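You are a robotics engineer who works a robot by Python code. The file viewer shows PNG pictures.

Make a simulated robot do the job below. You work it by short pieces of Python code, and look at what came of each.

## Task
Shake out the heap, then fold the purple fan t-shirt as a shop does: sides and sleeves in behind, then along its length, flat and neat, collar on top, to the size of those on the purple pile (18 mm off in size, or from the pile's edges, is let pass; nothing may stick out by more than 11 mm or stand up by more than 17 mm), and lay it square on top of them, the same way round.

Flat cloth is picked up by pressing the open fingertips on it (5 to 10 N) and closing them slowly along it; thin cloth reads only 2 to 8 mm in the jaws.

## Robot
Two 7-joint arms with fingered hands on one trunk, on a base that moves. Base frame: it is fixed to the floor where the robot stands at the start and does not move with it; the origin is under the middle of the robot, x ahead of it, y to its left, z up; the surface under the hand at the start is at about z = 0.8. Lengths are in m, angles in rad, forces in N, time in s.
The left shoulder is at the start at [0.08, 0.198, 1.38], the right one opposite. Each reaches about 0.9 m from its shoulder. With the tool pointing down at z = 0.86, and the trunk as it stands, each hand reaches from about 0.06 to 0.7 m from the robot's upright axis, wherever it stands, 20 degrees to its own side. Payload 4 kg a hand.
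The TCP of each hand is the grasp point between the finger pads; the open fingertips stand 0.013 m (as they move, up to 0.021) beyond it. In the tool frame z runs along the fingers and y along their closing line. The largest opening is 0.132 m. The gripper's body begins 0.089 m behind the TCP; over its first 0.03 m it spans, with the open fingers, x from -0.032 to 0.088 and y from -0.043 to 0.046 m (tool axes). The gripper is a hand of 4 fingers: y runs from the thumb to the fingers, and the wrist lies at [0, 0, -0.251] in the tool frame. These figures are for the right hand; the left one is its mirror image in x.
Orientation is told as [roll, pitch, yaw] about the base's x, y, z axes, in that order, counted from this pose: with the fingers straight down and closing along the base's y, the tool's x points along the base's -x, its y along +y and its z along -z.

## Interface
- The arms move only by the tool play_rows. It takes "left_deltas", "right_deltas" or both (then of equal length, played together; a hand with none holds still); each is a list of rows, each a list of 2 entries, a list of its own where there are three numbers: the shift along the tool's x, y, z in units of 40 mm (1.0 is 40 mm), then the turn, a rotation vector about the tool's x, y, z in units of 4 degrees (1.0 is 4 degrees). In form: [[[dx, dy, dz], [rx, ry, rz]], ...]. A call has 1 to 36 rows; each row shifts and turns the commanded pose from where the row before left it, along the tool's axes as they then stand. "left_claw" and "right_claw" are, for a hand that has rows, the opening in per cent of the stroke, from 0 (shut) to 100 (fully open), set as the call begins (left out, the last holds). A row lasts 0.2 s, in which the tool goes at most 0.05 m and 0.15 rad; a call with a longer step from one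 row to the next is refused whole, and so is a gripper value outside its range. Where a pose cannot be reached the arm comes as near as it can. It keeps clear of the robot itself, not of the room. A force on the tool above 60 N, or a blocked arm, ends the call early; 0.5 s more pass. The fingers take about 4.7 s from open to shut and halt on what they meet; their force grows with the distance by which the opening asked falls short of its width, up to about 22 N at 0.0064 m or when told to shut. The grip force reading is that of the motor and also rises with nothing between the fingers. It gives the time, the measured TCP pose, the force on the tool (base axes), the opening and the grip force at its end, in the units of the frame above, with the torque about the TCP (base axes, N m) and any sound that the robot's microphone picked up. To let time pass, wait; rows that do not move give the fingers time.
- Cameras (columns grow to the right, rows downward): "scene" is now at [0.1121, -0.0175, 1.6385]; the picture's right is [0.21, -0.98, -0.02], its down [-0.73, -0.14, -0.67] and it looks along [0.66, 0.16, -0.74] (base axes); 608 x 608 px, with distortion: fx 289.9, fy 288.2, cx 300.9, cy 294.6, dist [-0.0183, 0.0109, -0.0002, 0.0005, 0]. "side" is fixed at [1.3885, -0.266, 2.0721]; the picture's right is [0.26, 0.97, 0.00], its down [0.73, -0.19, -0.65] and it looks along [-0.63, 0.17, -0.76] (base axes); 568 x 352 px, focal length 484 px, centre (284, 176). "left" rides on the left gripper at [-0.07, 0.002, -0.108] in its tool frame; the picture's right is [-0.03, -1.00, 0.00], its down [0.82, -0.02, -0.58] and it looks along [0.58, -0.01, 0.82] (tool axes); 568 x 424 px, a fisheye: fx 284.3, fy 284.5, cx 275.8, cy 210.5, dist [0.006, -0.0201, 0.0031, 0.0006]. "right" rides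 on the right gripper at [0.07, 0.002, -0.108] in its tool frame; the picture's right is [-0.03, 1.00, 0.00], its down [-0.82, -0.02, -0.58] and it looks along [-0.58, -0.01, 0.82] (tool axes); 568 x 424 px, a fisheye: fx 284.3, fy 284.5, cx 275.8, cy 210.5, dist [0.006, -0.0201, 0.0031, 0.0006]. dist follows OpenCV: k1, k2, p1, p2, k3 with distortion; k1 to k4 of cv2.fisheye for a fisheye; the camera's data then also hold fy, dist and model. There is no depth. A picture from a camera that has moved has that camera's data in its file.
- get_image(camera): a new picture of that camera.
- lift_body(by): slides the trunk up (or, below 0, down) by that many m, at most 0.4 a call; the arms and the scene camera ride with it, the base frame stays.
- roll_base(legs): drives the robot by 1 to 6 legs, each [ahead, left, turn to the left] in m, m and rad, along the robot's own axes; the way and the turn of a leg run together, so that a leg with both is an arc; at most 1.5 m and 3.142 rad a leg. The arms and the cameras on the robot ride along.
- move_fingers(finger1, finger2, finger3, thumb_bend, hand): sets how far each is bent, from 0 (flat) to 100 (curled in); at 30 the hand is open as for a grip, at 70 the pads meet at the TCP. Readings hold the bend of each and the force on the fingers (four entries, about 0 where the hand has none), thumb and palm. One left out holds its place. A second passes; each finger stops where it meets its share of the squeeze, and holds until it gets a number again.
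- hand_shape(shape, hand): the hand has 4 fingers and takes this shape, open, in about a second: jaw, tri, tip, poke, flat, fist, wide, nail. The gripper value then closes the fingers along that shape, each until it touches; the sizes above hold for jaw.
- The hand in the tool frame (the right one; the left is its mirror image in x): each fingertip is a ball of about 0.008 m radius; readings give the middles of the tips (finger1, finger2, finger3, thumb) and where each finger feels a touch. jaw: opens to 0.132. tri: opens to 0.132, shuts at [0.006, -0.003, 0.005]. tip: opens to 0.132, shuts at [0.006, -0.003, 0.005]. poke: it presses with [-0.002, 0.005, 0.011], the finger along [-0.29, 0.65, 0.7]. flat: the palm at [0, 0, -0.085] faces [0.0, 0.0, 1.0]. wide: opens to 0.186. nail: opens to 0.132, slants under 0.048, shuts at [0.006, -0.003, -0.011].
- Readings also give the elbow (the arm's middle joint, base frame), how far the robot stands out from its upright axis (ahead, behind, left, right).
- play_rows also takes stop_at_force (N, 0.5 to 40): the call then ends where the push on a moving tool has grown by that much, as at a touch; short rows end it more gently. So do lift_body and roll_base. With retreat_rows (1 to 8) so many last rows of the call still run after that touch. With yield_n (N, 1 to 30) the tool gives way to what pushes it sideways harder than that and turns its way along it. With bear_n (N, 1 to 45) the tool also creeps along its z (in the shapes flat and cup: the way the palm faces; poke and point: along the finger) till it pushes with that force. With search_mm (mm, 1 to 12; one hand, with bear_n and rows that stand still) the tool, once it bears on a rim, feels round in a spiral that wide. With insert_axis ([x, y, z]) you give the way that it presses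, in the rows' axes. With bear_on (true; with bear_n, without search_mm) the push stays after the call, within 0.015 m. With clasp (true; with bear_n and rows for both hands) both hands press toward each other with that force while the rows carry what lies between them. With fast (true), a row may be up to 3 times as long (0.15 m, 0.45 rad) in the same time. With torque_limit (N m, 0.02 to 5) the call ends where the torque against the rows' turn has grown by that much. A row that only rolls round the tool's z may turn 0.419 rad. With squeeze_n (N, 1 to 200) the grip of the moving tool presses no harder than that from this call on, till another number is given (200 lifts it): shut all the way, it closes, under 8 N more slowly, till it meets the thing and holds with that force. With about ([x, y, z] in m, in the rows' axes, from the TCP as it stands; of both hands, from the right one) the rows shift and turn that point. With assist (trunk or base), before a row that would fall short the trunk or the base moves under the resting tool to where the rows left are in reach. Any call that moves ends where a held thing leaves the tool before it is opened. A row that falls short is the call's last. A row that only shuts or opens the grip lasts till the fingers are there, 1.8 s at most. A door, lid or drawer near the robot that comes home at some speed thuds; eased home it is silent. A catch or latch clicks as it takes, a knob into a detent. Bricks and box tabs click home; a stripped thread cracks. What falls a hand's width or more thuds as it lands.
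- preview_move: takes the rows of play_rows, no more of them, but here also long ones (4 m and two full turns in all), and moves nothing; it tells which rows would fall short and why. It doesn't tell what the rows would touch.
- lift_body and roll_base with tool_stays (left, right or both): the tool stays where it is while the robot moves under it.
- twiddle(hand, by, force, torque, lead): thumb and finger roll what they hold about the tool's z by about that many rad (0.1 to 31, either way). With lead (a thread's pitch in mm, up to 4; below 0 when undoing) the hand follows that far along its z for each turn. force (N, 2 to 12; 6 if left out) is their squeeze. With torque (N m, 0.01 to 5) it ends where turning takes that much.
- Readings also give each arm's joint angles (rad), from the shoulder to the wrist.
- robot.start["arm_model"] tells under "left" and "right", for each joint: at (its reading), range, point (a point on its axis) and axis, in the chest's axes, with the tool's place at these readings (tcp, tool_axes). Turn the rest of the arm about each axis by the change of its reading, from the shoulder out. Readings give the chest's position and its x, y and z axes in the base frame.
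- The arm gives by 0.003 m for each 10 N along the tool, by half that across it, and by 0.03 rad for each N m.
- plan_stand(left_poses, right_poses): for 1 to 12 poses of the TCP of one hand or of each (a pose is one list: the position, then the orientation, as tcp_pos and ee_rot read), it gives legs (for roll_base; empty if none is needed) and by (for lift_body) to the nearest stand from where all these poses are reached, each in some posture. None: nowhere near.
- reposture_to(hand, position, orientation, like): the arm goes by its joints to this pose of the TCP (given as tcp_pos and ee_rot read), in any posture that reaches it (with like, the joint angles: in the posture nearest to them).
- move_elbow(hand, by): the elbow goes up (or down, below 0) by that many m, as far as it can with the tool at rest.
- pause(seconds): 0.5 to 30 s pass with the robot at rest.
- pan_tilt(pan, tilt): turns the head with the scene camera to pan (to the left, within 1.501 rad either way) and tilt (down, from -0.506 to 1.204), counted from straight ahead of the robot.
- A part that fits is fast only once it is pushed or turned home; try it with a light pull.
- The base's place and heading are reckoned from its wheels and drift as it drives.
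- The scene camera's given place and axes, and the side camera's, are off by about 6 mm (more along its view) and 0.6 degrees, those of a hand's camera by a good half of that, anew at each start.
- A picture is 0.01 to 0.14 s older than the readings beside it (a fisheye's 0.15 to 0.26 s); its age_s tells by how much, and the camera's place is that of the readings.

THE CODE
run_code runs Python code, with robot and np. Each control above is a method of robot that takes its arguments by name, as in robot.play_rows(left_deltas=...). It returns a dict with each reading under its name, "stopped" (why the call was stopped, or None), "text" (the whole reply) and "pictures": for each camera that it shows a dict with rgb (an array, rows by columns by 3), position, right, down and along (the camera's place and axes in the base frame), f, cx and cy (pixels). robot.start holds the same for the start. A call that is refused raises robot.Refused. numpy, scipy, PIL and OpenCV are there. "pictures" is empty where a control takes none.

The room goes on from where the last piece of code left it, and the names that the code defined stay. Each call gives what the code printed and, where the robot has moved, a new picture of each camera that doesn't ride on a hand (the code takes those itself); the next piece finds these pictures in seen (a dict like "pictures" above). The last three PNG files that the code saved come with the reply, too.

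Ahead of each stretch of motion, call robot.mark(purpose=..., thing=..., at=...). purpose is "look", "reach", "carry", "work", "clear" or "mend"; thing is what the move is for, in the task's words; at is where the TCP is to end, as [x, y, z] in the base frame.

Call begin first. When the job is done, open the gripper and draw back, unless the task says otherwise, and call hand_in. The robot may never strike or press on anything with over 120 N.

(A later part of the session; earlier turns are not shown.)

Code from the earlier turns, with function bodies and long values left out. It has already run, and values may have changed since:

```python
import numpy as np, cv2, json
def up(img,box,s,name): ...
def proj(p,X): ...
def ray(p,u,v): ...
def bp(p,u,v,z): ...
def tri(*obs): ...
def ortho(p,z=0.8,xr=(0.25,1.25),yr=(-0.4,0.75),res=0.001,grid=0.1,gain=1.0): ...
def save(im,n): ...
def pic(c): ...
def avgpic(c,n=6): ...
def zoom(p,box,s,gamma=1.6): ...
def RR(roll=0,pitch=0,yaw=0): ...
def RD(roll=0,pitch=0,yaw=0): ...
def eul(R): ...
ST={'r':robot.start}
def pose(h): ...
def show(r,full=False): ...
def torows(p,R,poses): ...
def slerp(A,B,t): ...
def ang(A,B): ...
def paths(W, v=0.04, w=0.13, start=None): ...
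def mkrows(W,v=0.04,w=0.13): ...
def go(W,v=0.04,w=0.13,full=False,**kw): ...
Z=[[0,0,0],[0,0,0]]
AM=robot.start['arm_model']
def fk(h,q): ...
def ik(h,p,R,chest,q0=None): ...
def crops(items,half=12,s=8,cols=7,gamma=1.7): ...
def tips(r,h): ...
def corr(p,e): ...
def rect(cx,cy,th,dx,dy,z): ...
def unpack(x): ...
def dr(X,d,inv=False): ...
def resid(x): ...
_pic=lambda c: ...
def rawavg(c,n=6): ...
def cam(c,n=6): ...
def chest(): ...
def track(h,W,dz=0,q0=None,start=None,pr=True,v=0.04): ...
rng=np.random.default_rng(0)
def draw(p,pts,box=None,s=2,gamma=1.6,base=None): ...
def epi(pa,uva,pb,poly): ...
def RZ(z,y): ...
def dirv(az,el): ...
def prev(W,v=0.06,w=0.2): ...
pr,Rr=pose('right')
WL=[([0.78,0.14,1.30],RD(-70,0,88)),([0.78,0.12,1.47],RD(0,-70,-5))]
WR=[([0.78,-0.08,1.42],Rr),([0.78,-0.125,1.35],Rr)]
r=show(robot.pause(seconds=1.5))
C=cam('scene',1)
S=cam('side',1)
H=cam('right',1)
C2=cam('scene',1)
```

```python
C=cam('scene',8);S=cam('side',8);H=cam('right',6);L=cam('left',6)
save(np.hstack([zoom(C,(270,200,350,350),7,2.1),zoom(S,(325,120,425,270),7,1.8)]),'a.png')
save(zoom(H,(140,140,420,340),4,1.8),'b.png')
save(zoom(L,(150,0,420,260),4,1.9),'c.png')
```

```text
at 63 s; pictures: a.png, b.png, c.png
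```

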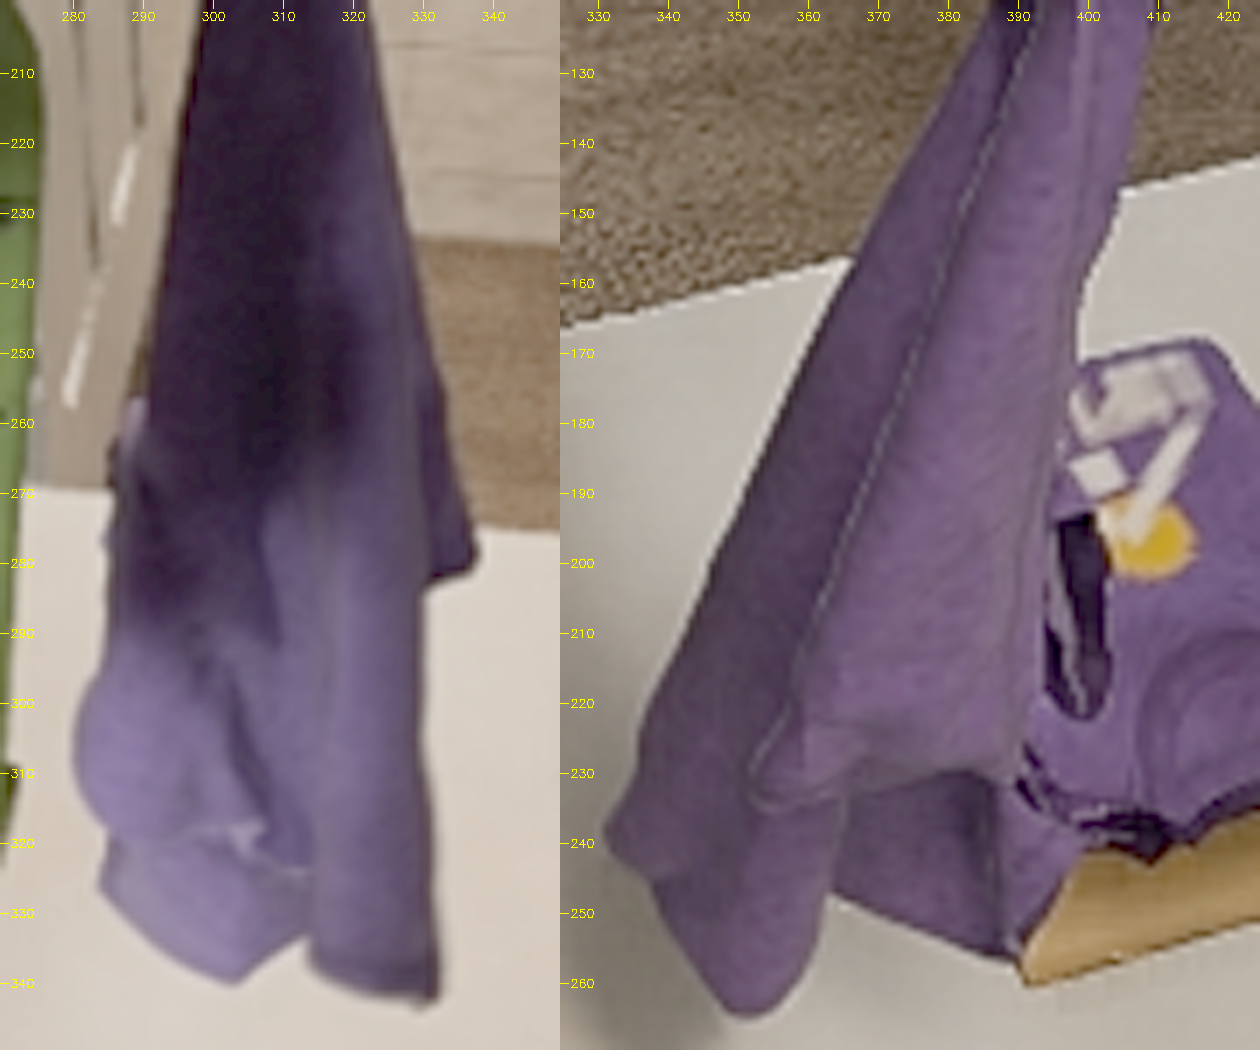

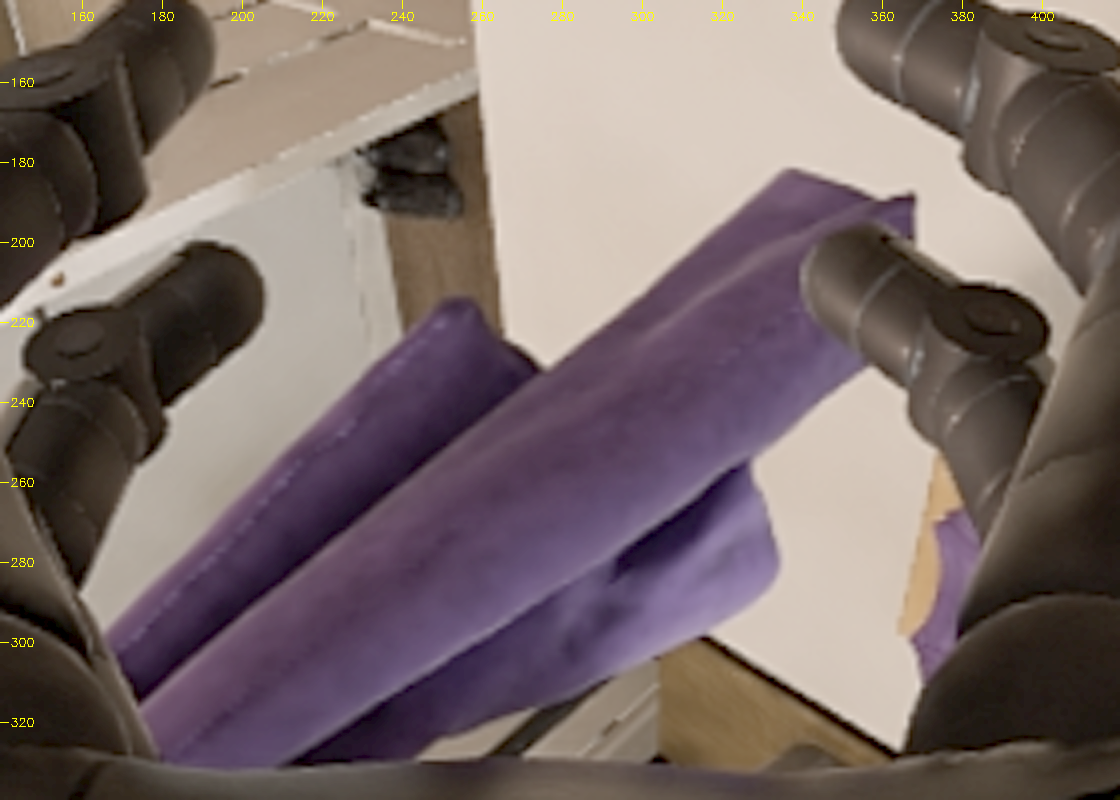

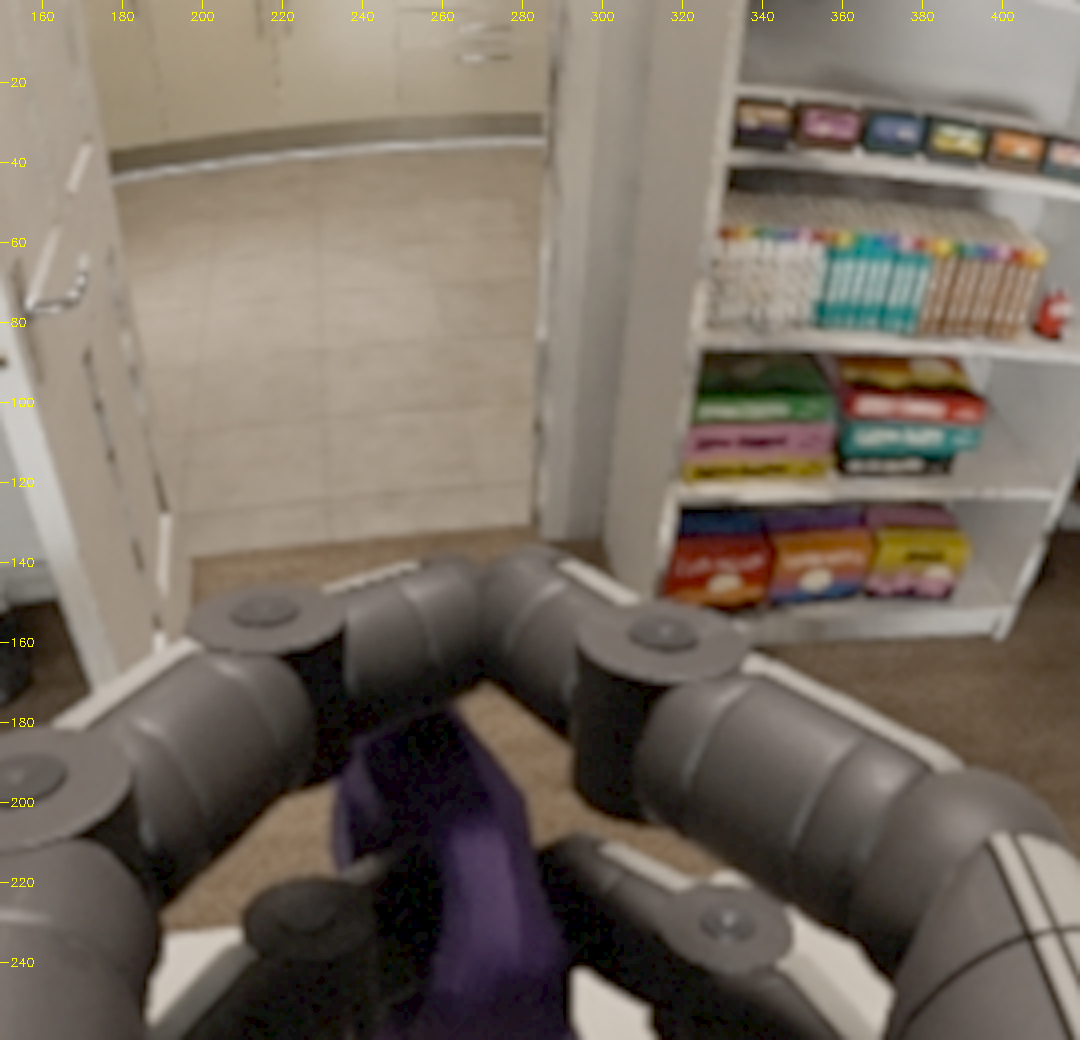

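```python
print(tri((C,337.5,279),(H,254,214),(S,352,231)))
hp=[(168,298),(232,233),(252,214),(258,215),(265,225),(274,232)]
for uv in[(359,215),(370,185),(352,230),(357,235),(365,232),(388,230)]:
    e,X,u=epi(S,uv,H,hp); print(uv,round(e,4),X,u,proj(C,X))
print('low',tri((C,331,342),(H,368,189),(S,331,238)),tri((C,303,340),(S,351,265)),tri((C,303,340),(S,390,257)),tri((H,337,182),(S,351,265)))
print(ST['r']['left_fingertips'],ST['r']['left_bend'])
```

```text
(array([0.8216, 0.0537, 1.125 ]), [0.0019344047537785095, 0.0035798094162415584, 0.002270738721076609])
(359, 215) 0.0009 [0.8202 0.0644 1.1885] [219.2 246. ] [335.8335 260.1373]
(370, 185) 0.0021 [0.8079 0.0814 1.2712] [174.4 291.5] [330.035  233.8348]
(352, 230) 0.0002 [0.813  0.0581 1.1193] [261.5 220. ] [335.9116 282.8061]
(357, 235) 0.0001 [0.8244 0.0674 1.1108] [260.8 219. ] [332.6749 281.5669]
(365, 232) 0.0001 [0.8127 0.0941 1.0965] [274. 232.] [321.593  287.0757]
(388, 230) 0.0008 [0.867  0.1169 1.1761] [212.8 252.5] [317.3417 249.3659]
low (array([0.7332, 0.0466, 0.9668]), [0.0034536618954882537, 0.003058239037594616, 0.0019777670263918046]) (array([0.7769, 0.1191, 0.8763]), [0.020801733950964057, 0.020801733950964008]) (array([0.7856, 0.1712, 0.8922]), [0.03447387889909377, 0.034473878899093736]) (array([0.8094, 0.0763, 0.938 ]), [0.002544271846140017, 0.0025442718461400186])
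[[-0.0183, 0.0087, 0.0054], [0.0178, 0.008, 0.0054], [0.0189, -0.0066, 0.006], [-0.02, 0.0002, 0.0046]] [69.0, 70.0, 70.0, 70.0]
at 63 s; pictures: none, as the robot has not moved
```

```python
Gc=np.array([0.824,0.068,1.135])
for az in(25,35,45,55):
  for el in(-40,-20,0):
    z=dirv(az,el); Rg=RZ(z,dirv(az+90,0))
    print(az,el,'x',Rg[:,0].round(2),end=' '); q,w=track('right',[(Gc-0.10*z,Rg),(Gc,Rg)],pr=False,v=0.06); print(q.round(2),round(w,4))
for yaw,y in((-25,0.12),(-35,0.12),(-35,0.06),(-45,0.03)):
    print(yaw,y,track('left',[([0.80,y,1.47],RD(0,-70,yaw))],pr=False))
```

```text
25 -40 x [-0.58 -0.27 -0.77] [-0.32  0.24  0.44  1.65  2.69  1.76  0.94] 0.0
25 -20 x [-0.31 -0.14 -0.94] [-0.34  0.35 -0.21  2.11  2.86  1.22  1.17] 0.0089
25 0 x [ 0.  0. -1.] [-0.39  0.31 -0.45  2.1   2.86  0.45  1.61] 0.0308
35 -40 x [-0.53 -0.37 -0.77] [-0.25  0.27  0.41  1.63  2.86  1.79  0.75] 0.0
35 -20 x [-0.28 -0.2  -0.94] [-0.33  0.39 -0.21  2.12  2.86  1.38  1.02] 0.0368
35 0 x [ 0.  0. -1.] [-0.41  0.31 -0.45  2.09  2.86  0.42  1.63] 0.0645
45 -40 x [-0.45 -0.45 -0.77] [-0.21  0.65 -0.21  1.94  2.86  1.98  0.53] 0.0133
45 -20 x [-0.24 -0.24 -0.94] [-0.3   0.47 -0.21  2.11  2.86  1.6   0.82] 0.0622
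45 0 x [ 0.  0. -1.] [-0.43  0.3  -0.45  2.07  2.86  0.36  1.66] 0.1006
55 -40 x [-0.37 -0.53 -0.77] [-0.18  0.72 -0.21  1.86  2.86  2.14  0.31] 0.0274
55 -20 x [-0.2  -0.28 -0.94] [-0.25  0.57 -0.21  2.06  2.86  1.87  0.57] 0.0839
55 0 x [ 0.  0. -1.] [-0.06 -0.28  1.59  0.03  2.14 -1.03  3.  ] 0.1388
-25 0.12 (array([-0.0865,  0.3497,  1.268 ,  1.2682,  2.7725,  2.0681, -2.3572]), np.float64(2.4644714901280687e-08))
-35 0.12 (array([ 0.0187,  0.8805,  0.3445,  1.853 ,  2.8623,  2.3809, -2.5065]), np.float64(1.4702209087725912e-06))
-35 0.06 (array([-0.1492,  0.5017,  1.0475,  1.3455,  2.8623,  2.0961, -2.3958]), np.float64(2.0724864842718672e-07))
-45 0.03 (array([-0.149 ,  1.1973, -0.2111,  2.0565,  2.8623,  2.3538, -2.5147]), np.float64(0.0048914582496258205))
at 63 s; pictures: none, as the robot has not moved
```

```python
Gc=np.array([0.79,0.058,1.135]); z=dirv(30,-35); Rg=RZ(z,dirv(120,0))
WL=[([0.78,0.12,1.47],RD(0,-70,-30))]; WR=[(Gc-0.11*z,Rg)]
track('left',WL);track('right',WR+[(Gc,Rg)])
r=prev({'left':WL*2,'right':WR+[(Gc,Rg)]})
if 'every row' in r['text']:
    robot.mark(purpose="reach",thing="purple fan t-shirt: second hem corner",at=Gc.tolist())
    r=go({'left':WL,'right':WR},v=0.04,w=0.13,right_claw=36)
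```

```text
[0.78 0.12 1.47] [-0.03  0.35  1.25  1.33  2.86  2.15 -2.42] 0.0
   [0.712  0.0129 1.1981] [-0.2  -0.03  0.57  2.11  2.68  2.12  0.69] 0.0
   [0.79  0.058 1.135] [-0.27  0.08  0.46  1.8   2.84  1.68  0.88] 0.0
9 rows: ['every row is in reach']
t 68.7 stopped None
  left [0.7784, 0.1183, 1.4711] [0.8, -70.2, -29.4] F [1.0, 0.8, 0.8] w 0.0 g 22.1 ff [0.0, 0.0, 0.1, 0.1, 0.0, 0.1] q [0.047, 0.36, 1.222, 1.375, 2.911, 2.173, -2.416]
  right [0.712, 0.0127, 1.1975] [0.5, -54.7, 29.2] F [-2.2, 0.2, 2.5] w 0.0477 g 0.0 ff [0.0, 0.0, 0.0, 0.0, 0.0, 0.0] q [-0.293, -0.063, 0.679, 2.028, 2.592, 2.11, 0.73]
at 69 s; pictures: scene, side
```

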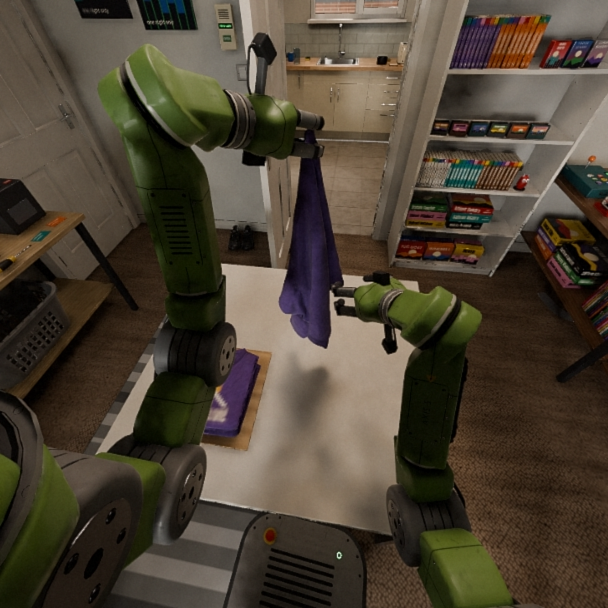

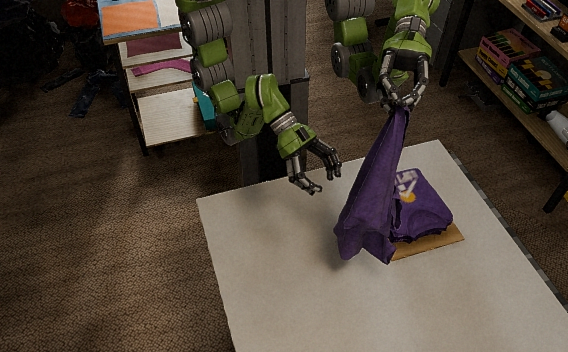

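```python
C=cam('scene',5);S=cam('side',5);H=cam('right',5)
save(np.hstack([zoom(C,(275,220,365,350),7,2.1),zoom(S,(325,140,425,270),7,1.8)]),'a.png')
save(draw(H,[Gc],(100,20,480,360),3,1.9),'b.png')
```

```text
at 76 s; pictures: a.png, b.png
```

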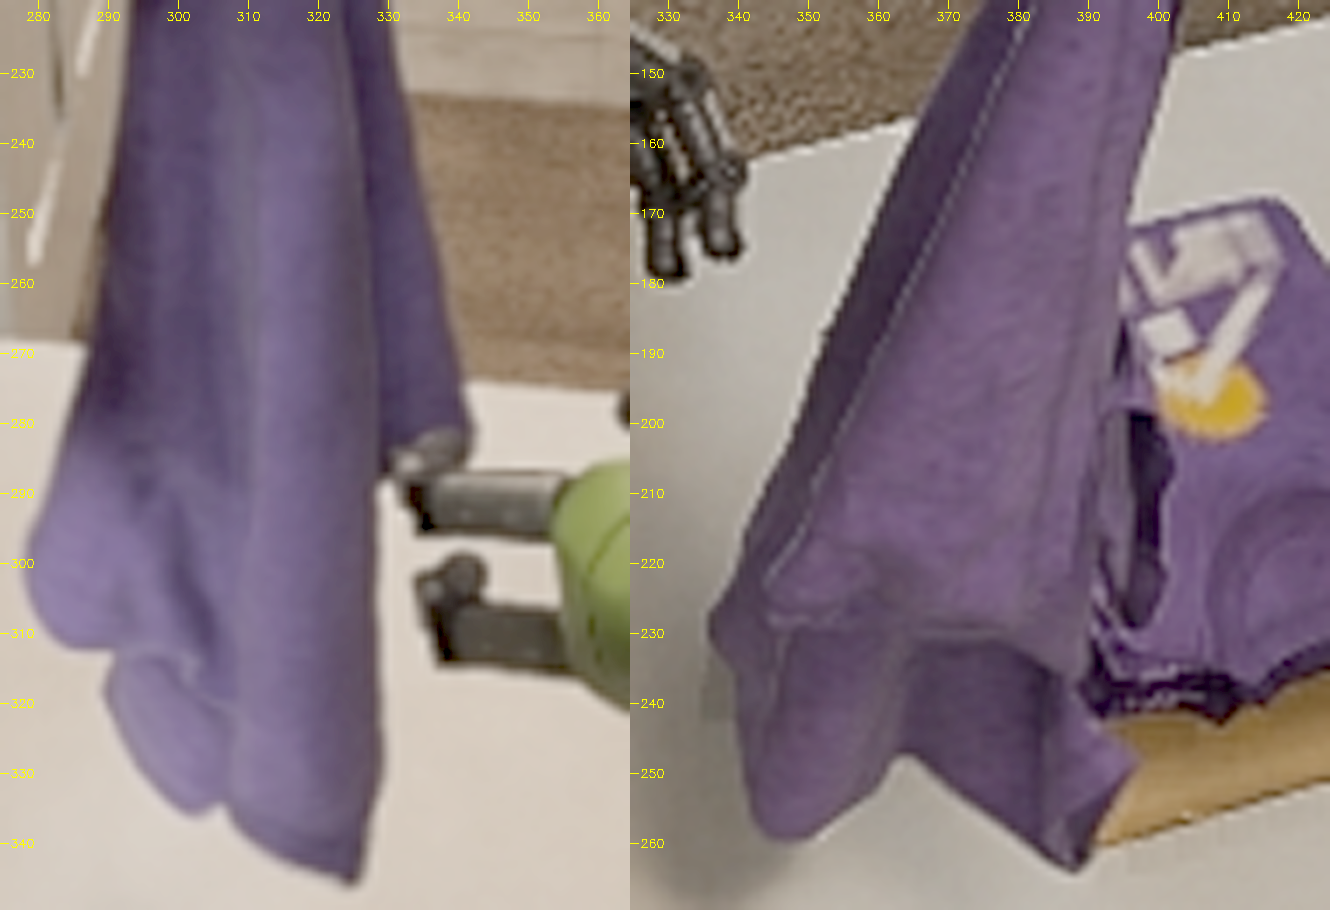

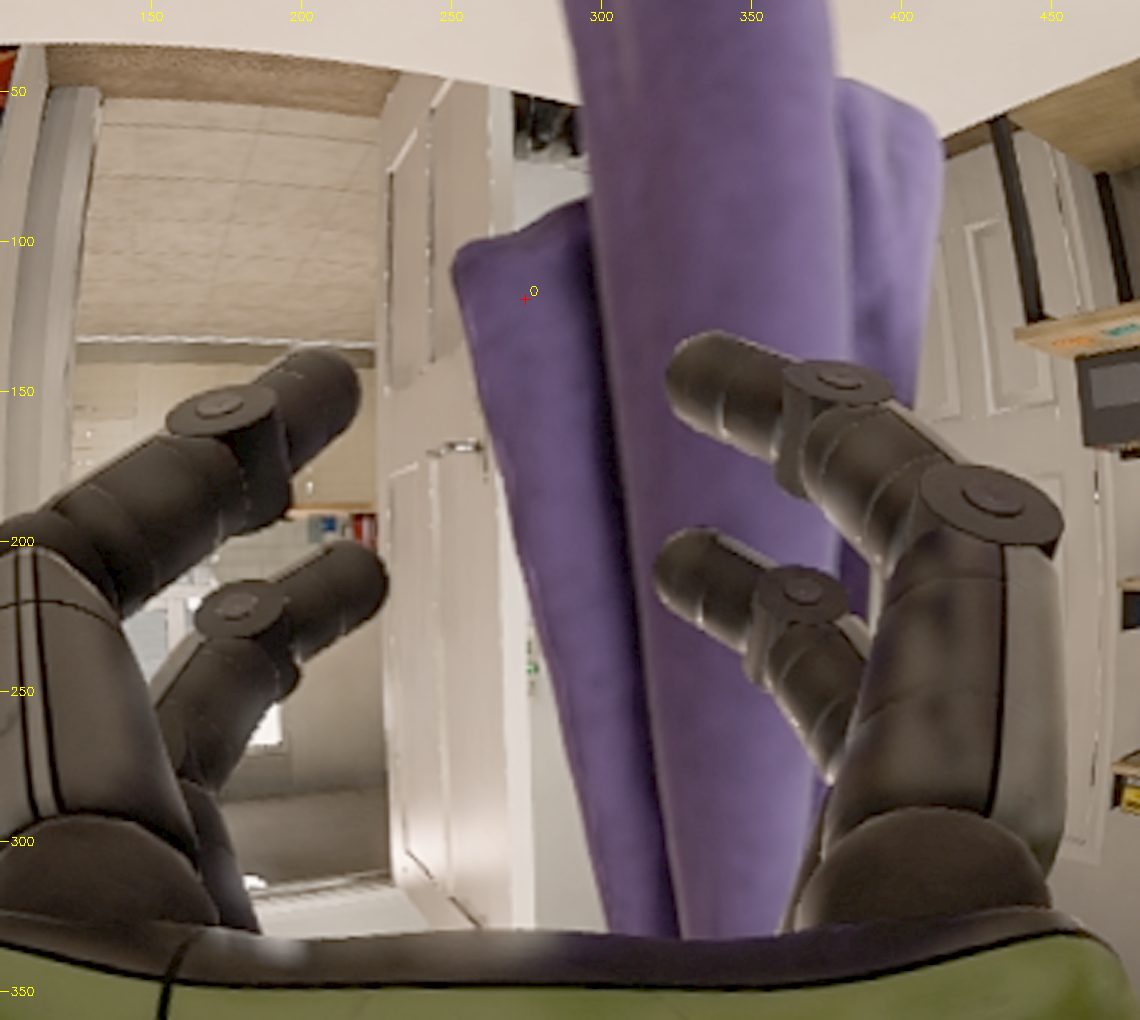

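```python
print(tri((C,342.3,281.5),(H,251,106),(S,343.6,224)))
hp=[(302,330),(275,220),(260,155),(251,108),(255,100),(268,98),(282,90),(295,86)]
for uv in[(375,157),(360,193),(352,213),(343.6,224),(346,228.5),(355,228),(363,230)]:
    e,X,u=epi(S,uv,H,hp); print(uv,round(e,4),X,u,proj(C,X))
for uv in[(298,100),(308,170)]:
    e,X,u=epi(H,uv,C,[(324,230),(328,280),(329,330)]); print('col',uv,round(e,4),X,u)
```

```text
(array([0.7994, 0.0417, 1.1271]), [0.004551266237620561, 0.004543486663541147, 0.0021329871945263744])
(375, 157) 0.0102 [0.7915 0.0889 1.3283] [302. 330.] [327.2975 211.1953]
(360, 193) 0.0018 [0.7987 0.0667 1.2375] [280.4 242. ] [335.6951 246.8859]
(352, 213) 0.0008 [0.805  0.0544 1.179 ] [264.5 174.5] [339.4342 265.4959]
(343.6, 224) 0.0 [0.798  0.0413 1.1288] [251.9 112.7] [342.6877 283.2456]
(346, 228.5) 0.0002 [0.8025 0.0474 1.1144] [256.3  99.8] [339.9208 285.6363]
(355, 228) 0.0001 [0.7988 0.0729 1.1016] [283.3  89.6] [329.3159 288.7459]
(363, 230) 0.0004 [0.8415 0.0695 1.1554] [260. 155.] [334.3623 262.14  ]
col (298, 100) 0.0 [0.7773 0.0735 1.1195] [328.2 290. ]
col (308, 170) 0.0013 [0.7696 0.076  1.1786] [327.6 275. ]
at 76 s; pictures: none, as the robot has not moved
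```

```python
T=np.array([0.820,0.0555,1.146])
robot.mark(purpose="reach",thing="purple fan t-shirt: second hem corner",at=T.tolist())
r=go({'right':[(T-0.07*z+[0.004,-0.007,0],Rg),(T-0.025*z+[0.003,-0.005,0],Rg),(T,Rg)]},v=[0.03,0.02,0.013],right_claw=29)
H=cam('right',1);S=cam('side',1)
save(draw(H,[],(100,20,480,360),3,1.9),'b.png');save(zoom(S,(305,140,425,270),7,1.8),'a.png')
```

```text
t 78.3 stopped None
  left [0.7786, 0.1178, 1.4708] [0.6, -70.2, -29.4] F [0.9, 1.0, -0.2] w 0.0 g 22.4 ff [0.0, 0.1, 0.0, 0.0, 0.1, 0.0] q [0.045, 0.36, 1.223, 1.375, 2.909, 2.175, -2.416]
  right [0.8207, 0.0559, 1.1462] [-0.4, -55.0, 30.5] F [-2.3, -2.4, 2.4] w 0.0373 g 0.0 ff [0.1, 0.0, 0.0, 0.0, 0.1, 0.0] q [-0.311, 0.211, 0.449, 1.693, 2.789, 1.695, 0.885]
at 79 s; pictures: scene, side, b.png, a.png
```

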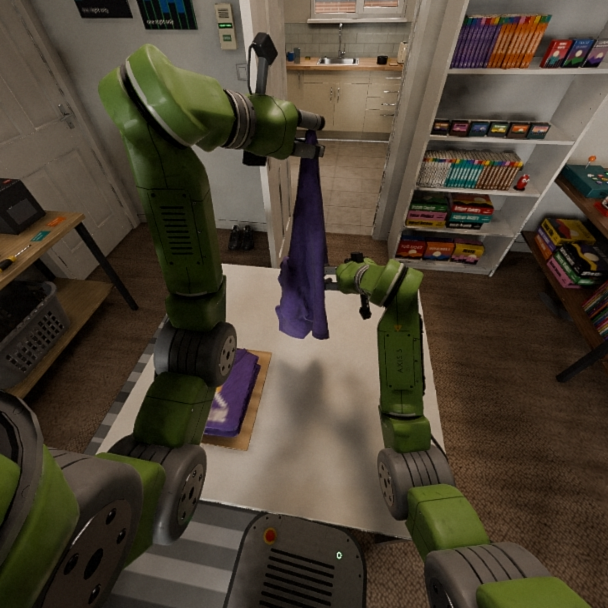

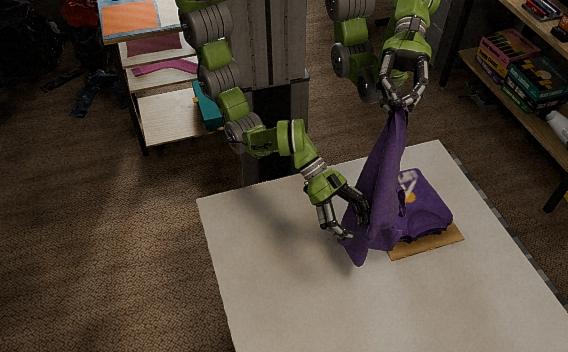

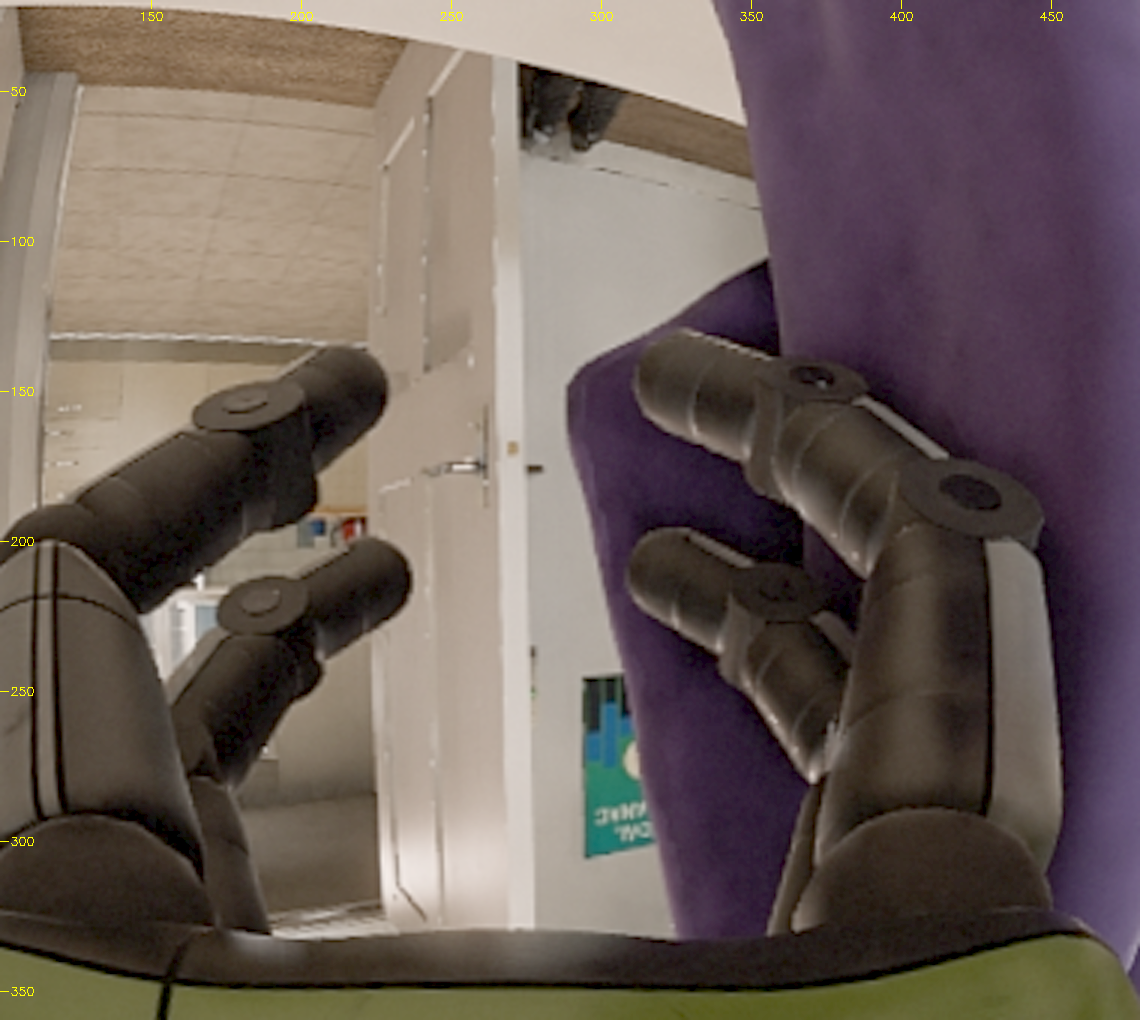

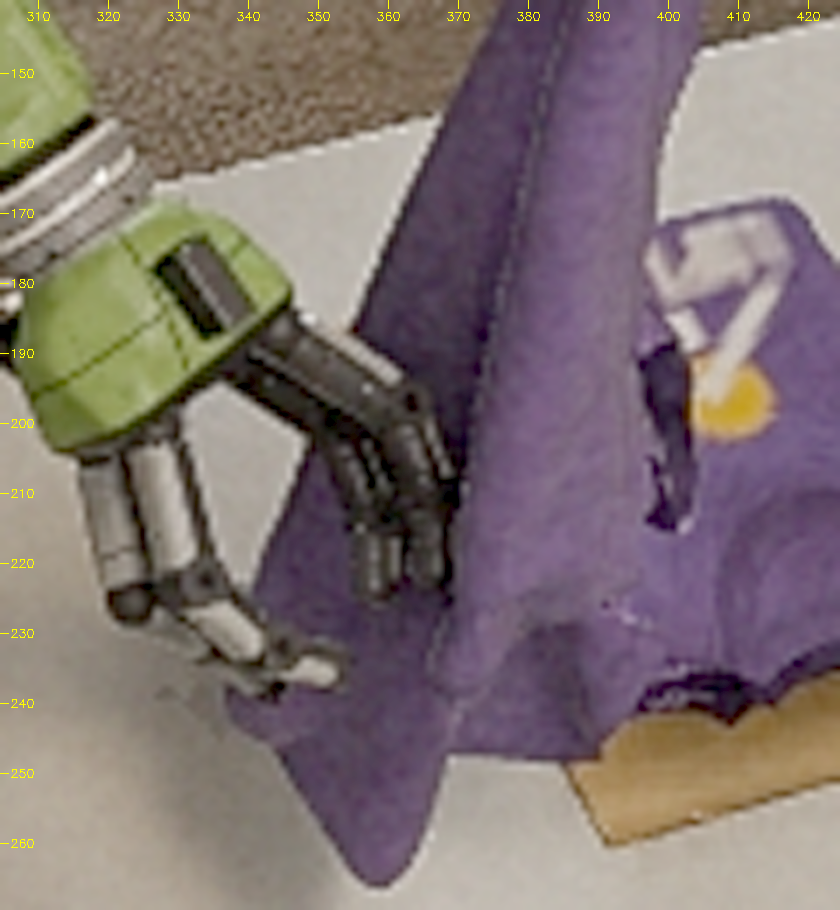

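```python
H=cam('right',2);S=cam('side',2)
save(draw(H,[],(180,60,420,300),4,2.1),'b.png');save(zoom(S,(325,170,405,260),10,1.8),'a.png')
X,e=tri((H,289,148),(S,366,236)); p,R=pose('right'); print(X,e,R.T@(X-p))
```

```text
[0.841  0.0802 1.1229] [0.002539199487921628, 0.0025391994879218885] [0.002  0.0109 0.0377]
at 83 s; pictures: b.png, a.png
```

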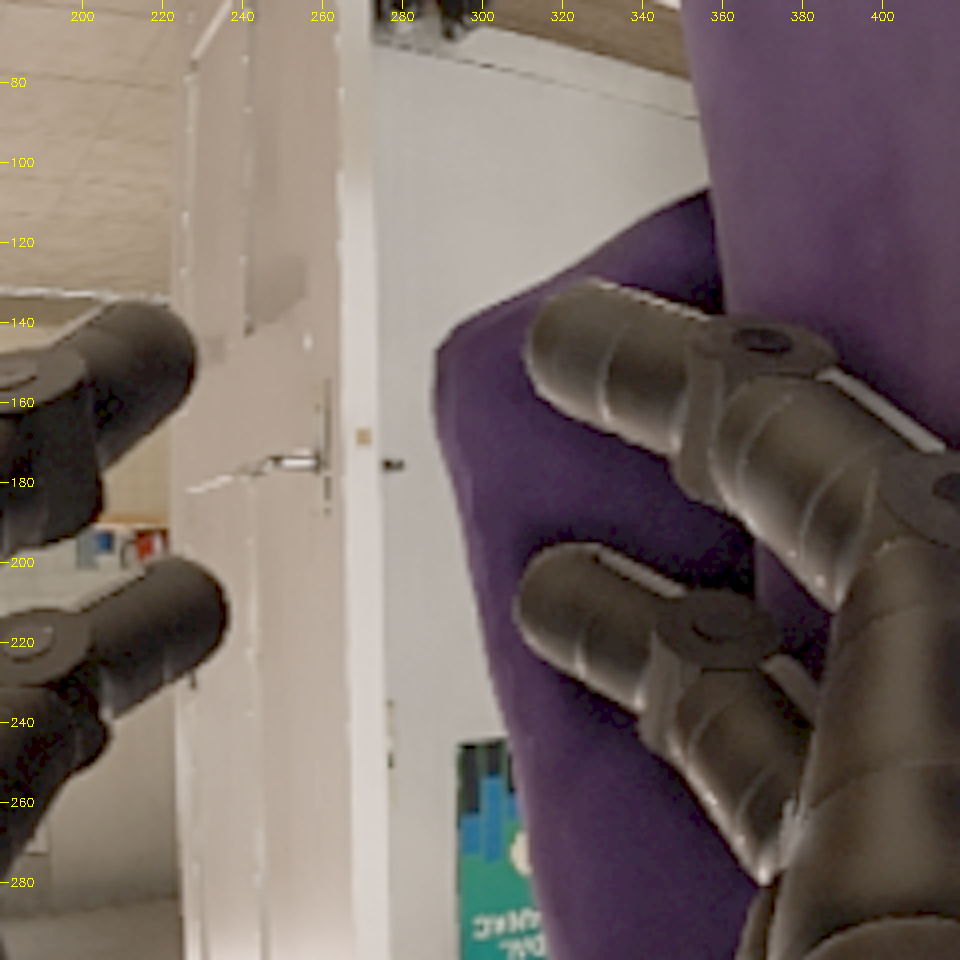

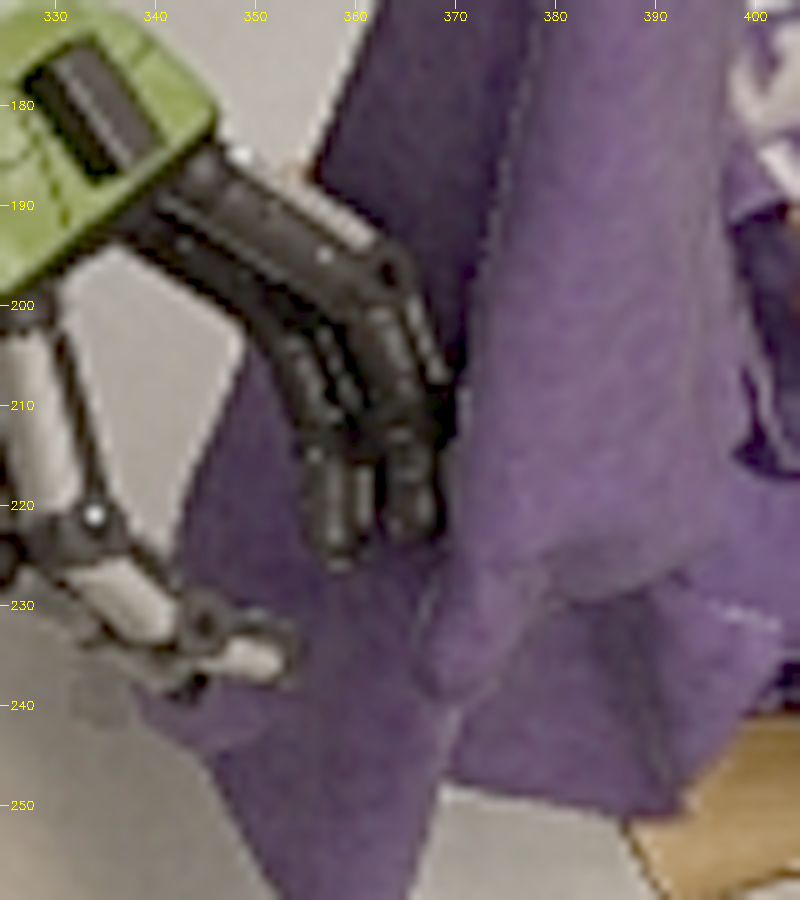

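```python
Gc=np.array([0.805,0.062,1.135])
for az in(50,65,80):
  for el in(-70,-60,-50,-40):
    z=dirv(az,el); Rg=RZ(z,dirv(az+90,0))
    print(az,el,end=' '); q,w=track('right',[(Gc-0.07*dirv(az,-10),Rg),(Gc,Rg)],pr=False,v=0.06); print(q.round(2),round(w,4))
rg=np.array(AM['right']['range'])
for az,el in((70,-15),(70,-30),(60,-20)):
  z=dirv(az,el); Rg=RZ(z,dirv(az+90,0)); print(az,el)
  for i in range(14):
    q,e=ik('right',Gc,Rg,chest(),rng.uniform(rg[:,0],rg[:,1]))
    if e<0.002: print('   ',q.round(2))
```

```text
50 -70 [-0.28  0.53  0.7   1.01  2.34  2.53  0.07] 0.0
50 -60 [-0.23  0.46  0.57  1.3   2.55  2.4   0.19] 0.0
50 -50 [-0.18  0.4   0.45  1.51  2.79  2.2   0.32] 0.0
50 -40 [-0.18  0.65 -0.21  1.99  2.86  2.12  0.4 ] 0.0161
65 -70 [-0.25  0.58  0.7   0.91  2.4   2.55 -0.2 ] 0.0
65 -60 [-0.18  0.52  0.58  1.16  2.64  2.45 -0.1 ] 0.0
65 -50 [-0.12  0.81 -0.23  1.76  2.85  2.38 -0.01] 0.0032
65 -40 [-0.13  0.77 -0.21  1.84  2.86  2.36  0.03] 0.0313
80 -70 [-0.22  0.66  0.66  0.82  2.42  2.6  -0.5 ] 0.0
80 -60 [-0.16  0.7   0.36  1.16  2.61  2.61 -0.46] 0.0005
80 -50 [-0.09  0.9  -0.21  1.56  2.86  2.51 -0.35] 0.0124
80 -40 [-0.08  0.89 -0.21  1.6   2.86  2.56 -0.37] 0.0349
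70 -15
    [ 0.04  0.16  0.64  1.15 -2.44  1.68 -0.05]
    [ 0.04  0.42  0.09  1.53 -2.47  1.72  0.01]
    [ 0.04  0.6  -0.27  1.73 -2.47  1.72  0.02]
    [ 0.04  0.61 -0.3   1.74  1.72 -1.72 -2.06]
    [ 0.04 -0.04  1.22  0.58  1.72 -1.59 -2.4 ]
    [ 0.04  0.32  0.3   1.4   1.72 -1.71 -2.11]
70 -30
    [-0.01  0.2   0.78  1.09  1.55 -1.87 -1.95]
    [-0.01  0.25  0.67  1.18 -2.8   1.9   0.01]
    [-0.01  0.03  1.27  0.59 -2.71  1.73 -0.08]
    [-0.01  0.5   0.12  1.57 -2.84  1.97  0.05]
    [-0.01  0.47  0.19  1.52  1.59 -1.97 -1.8 ]
60 -20
    [-0.01  0.05  0.69  1.32  1.46 -1.56 -2.02]
    [-0.01  0.19  0.4   1.53 -2.64  1.6   0.24]
    [-0.01  0.08  0.62  1.37  1.46 -1.57 -2.  ]
    [-0.01 -0.25  1.48  0.56 -2.46  1.38  0.02]
    [-0.01  0.1   0.58  1.4  -2.62  1.58  0.22]
    [-0.01  0.14  0.5   1.46  1.46 -1.59 -1.97]
    [-0.01  0.21  0.35  1.56  1.46 -1.61 -1.94]
at 83 s; pictures: none, as the robot has not moved
```

```python
z=dirv(66,-54); Rg=RZ(z,dirv(156,0)); T0=np.array([0.782,0.002,1.142]); T=np.array([0.812,0.070,1.142])
W={'right':[([0.79,0.02,1.15],slerp(pose('right')[1],Rg,0.4)),(T0,Rg)]}
r=prev({'right':W['right']+[(T,Rg)]})
if 'every row' in r['text']:
    robot.mark(purpose="mend",thing="purple fan t-shirt: second hem corner, line the fingers up with the flap",at=T0.tolist())
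    r=go(W,v=0.02,w=0.1,right_claw=33)
```

```text
7 rows: ['every row is in reach']
t 86.8 stopped None
  left [0.7787, 0.1176, 1.4707] [0.7, -70.2, -29.4] F [0.6, 0.2, 1.9] w 0.0 g 21.4 ff [0.0, 0.1, 0.0, 0.0, 0.0, 0.1] q [0.045, 0.358, 1.223, 1.377, 2.909, 2.175, -2.416]
  right [0.7821, 0.0023, 1.1431] [0.3, -36.3, 65.6] F [-4.1, -5.7, 1.0] w 0.0428 g 0.1 ff [0.0, 0.0, 0.1, 0.0, 0.0, 0.1] q [-0.086, 0.475, 0.44, 1.463, 2.656, 2.595, -0.213]
at 87 s; pictures: scene, side
```

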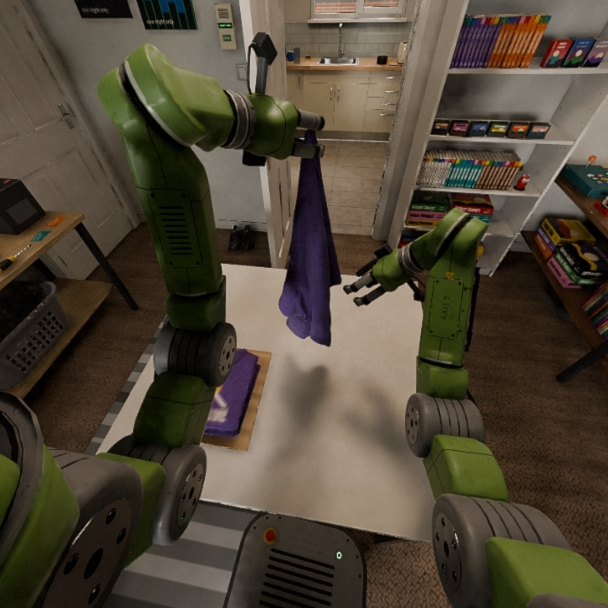

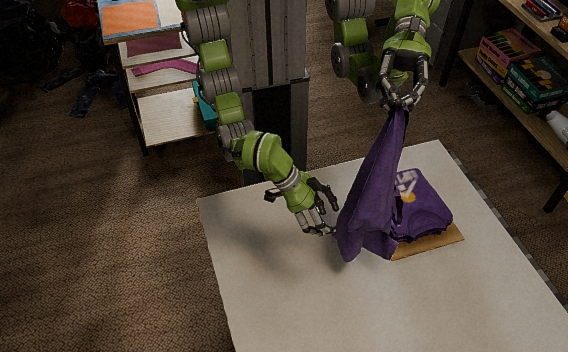

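```python
C=cam('scene',3);S=cam('side',3);H=cam('right',3)
save(np.hstack([zoom(C,(275,220,375,350),7,2.1),zoom(S,(305,140,425,270),7,1.8)]),'a.png')
save(draw(H,[T,[0.799,0.043,1.122],[0.803,0.055,1.18]],(100,20,480,360),3,1.9),'b.png')
```

```text
at 91 s; pictures: a.png, b.png
```

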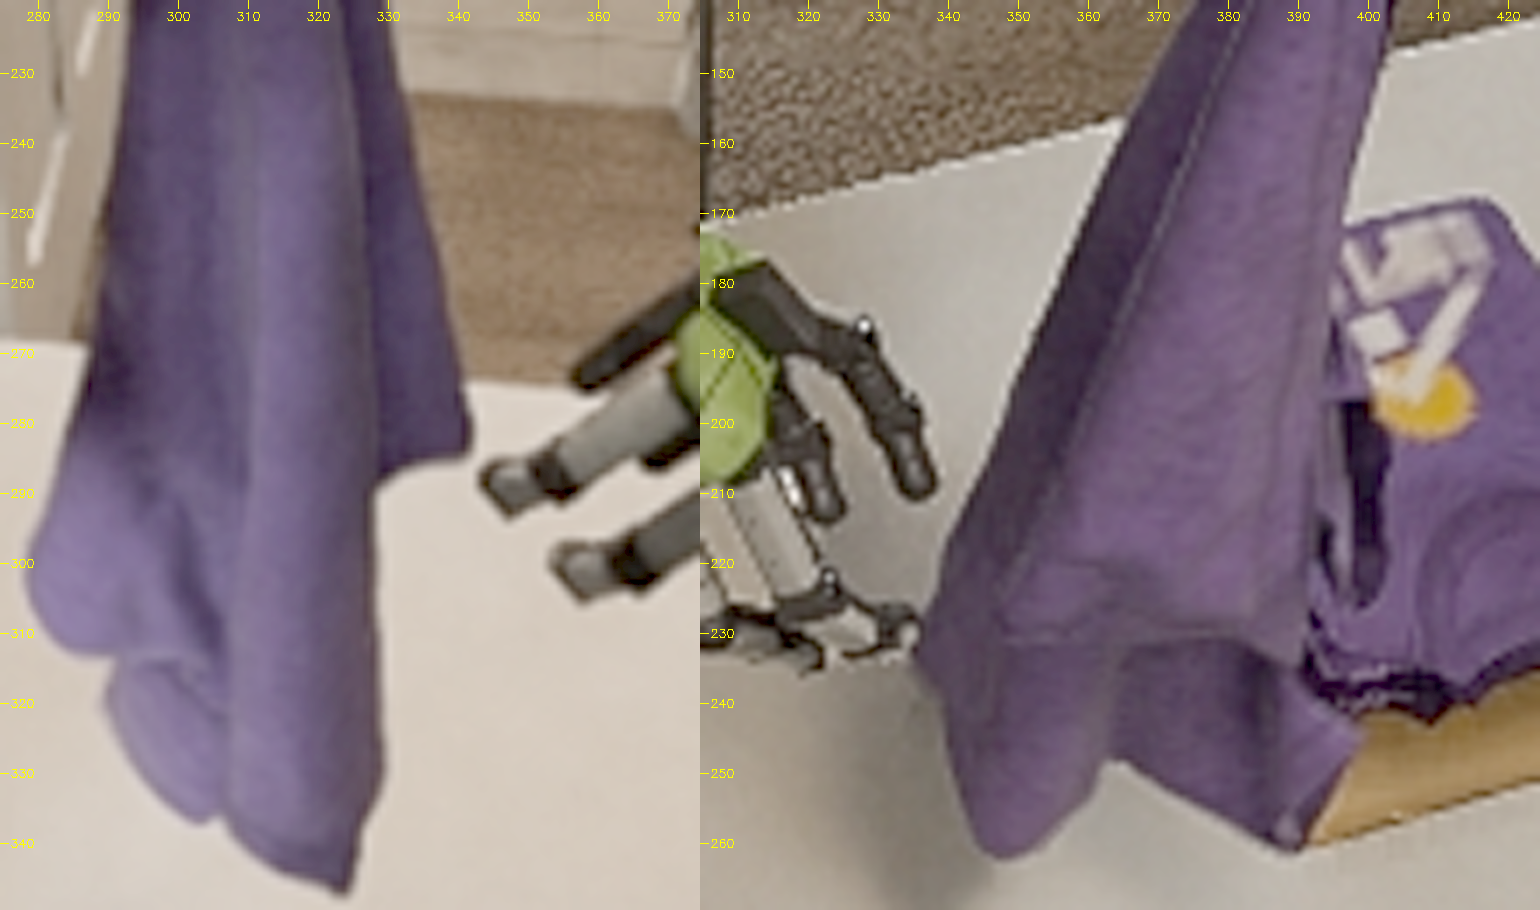

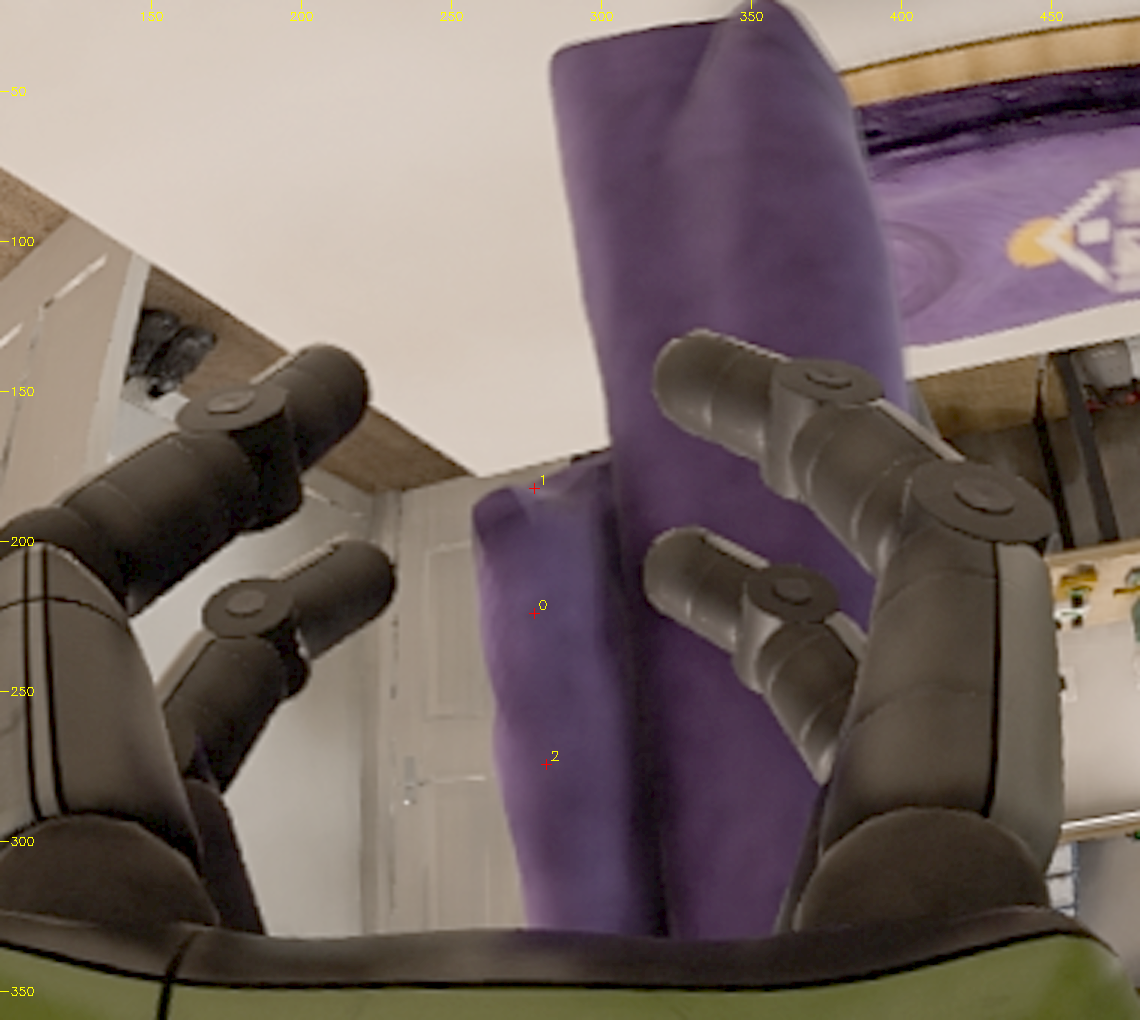

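```python
X,e=tri((C,342.3,283),(H,258,189),(S,347.3,229)); p,R=pose('right'); hd=dirv(66,0); lat=dirv(156,0)
print(X,e,(X-p)@hd,(X-p)@lat)
for nm,uv,pb,poly in[('edge',(265,260),S,[(360,193),(352,213),(347,228)]),('mid',(275,183),C,[(342,284),(335,285),(328,289)]),('mid',(300,172),C,[(342,284),(335,285),(328,289)]),('col',(305,190),C,[(324,230),(328,280),(329,330)])]:
    e,X,u=epi(H,uv,pb,poly); print(nm,round(e,4),X,u,(X-p)@hd,(X-p)@lat)
```

```text
[0.8107 0.0442 1.1223] [0.004046917543328793, 0.0035017729634781625, 0.0028950552850846617] 0.0498768812033709 -0.009060925077027191
edge 0.0001 [0.8115 0.0487 1.1709] [350.5 217.5] 0.054362684467061474 -0.007960263533405081
mid 0.0001 [0.8023 0.0461 1.1206] [340.6 284.2] 0.04828168840314432 -0.0006598537609668664
mid 0.0011 [0.7956 0.0758 1.1022] [328. 289.] 0.07261430097876574 0.017539930398038854
col 0.0019 [0.7931 0.0761 1.1182] [328.1 285. ] 0.07192020663044825 0.019977599352899715
at 91 s; pictures: none, as the robot has not moved
```

```python
T=p+0.060*hd-0.005*lat; T[2]=1.136
robot.mark(purpose="reach",thing="purple fan t-shirt: second hem corner",at=T.tolist())
r=go({'right':[(T,Rg)]},v=0.012,right_claw=27)
H=cam('right',1);S=cam('side',1)
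save(draw(H,[],(180,60,420,300),4,2.1),'b.png');save(zoom(S,(315,170,405,260),10,1.8),'a.png')
```

```text
t 93.6 stopped None
  left [0.7786, 0.1178, 1.4708] [0.6, -70.2, -29.4] F [-0.8, 1.6, 2.4] w 0.0 g 21.6 ff [0.0, 0.0, 0.0, 0.0, 0.1, 0.1] q [0.045, 0.358, 1.223, 1.377, 2.909, 2.175, -2.416]
  right [0.8111, 0.0549, 1.1345] [-0.4, -35.8, 66.0] F [-3.9, -5.9, 1.0] w 0.0347 g 0.1 ff [0.0, 0.0, 0.0, 0.1, 0.0, 0.1] q [-0.188, 0.602, 0.328, 1.36, 2.754, 2.368, -0.03]
at 94 s; pictures: scene, side, b.png, a.png
```

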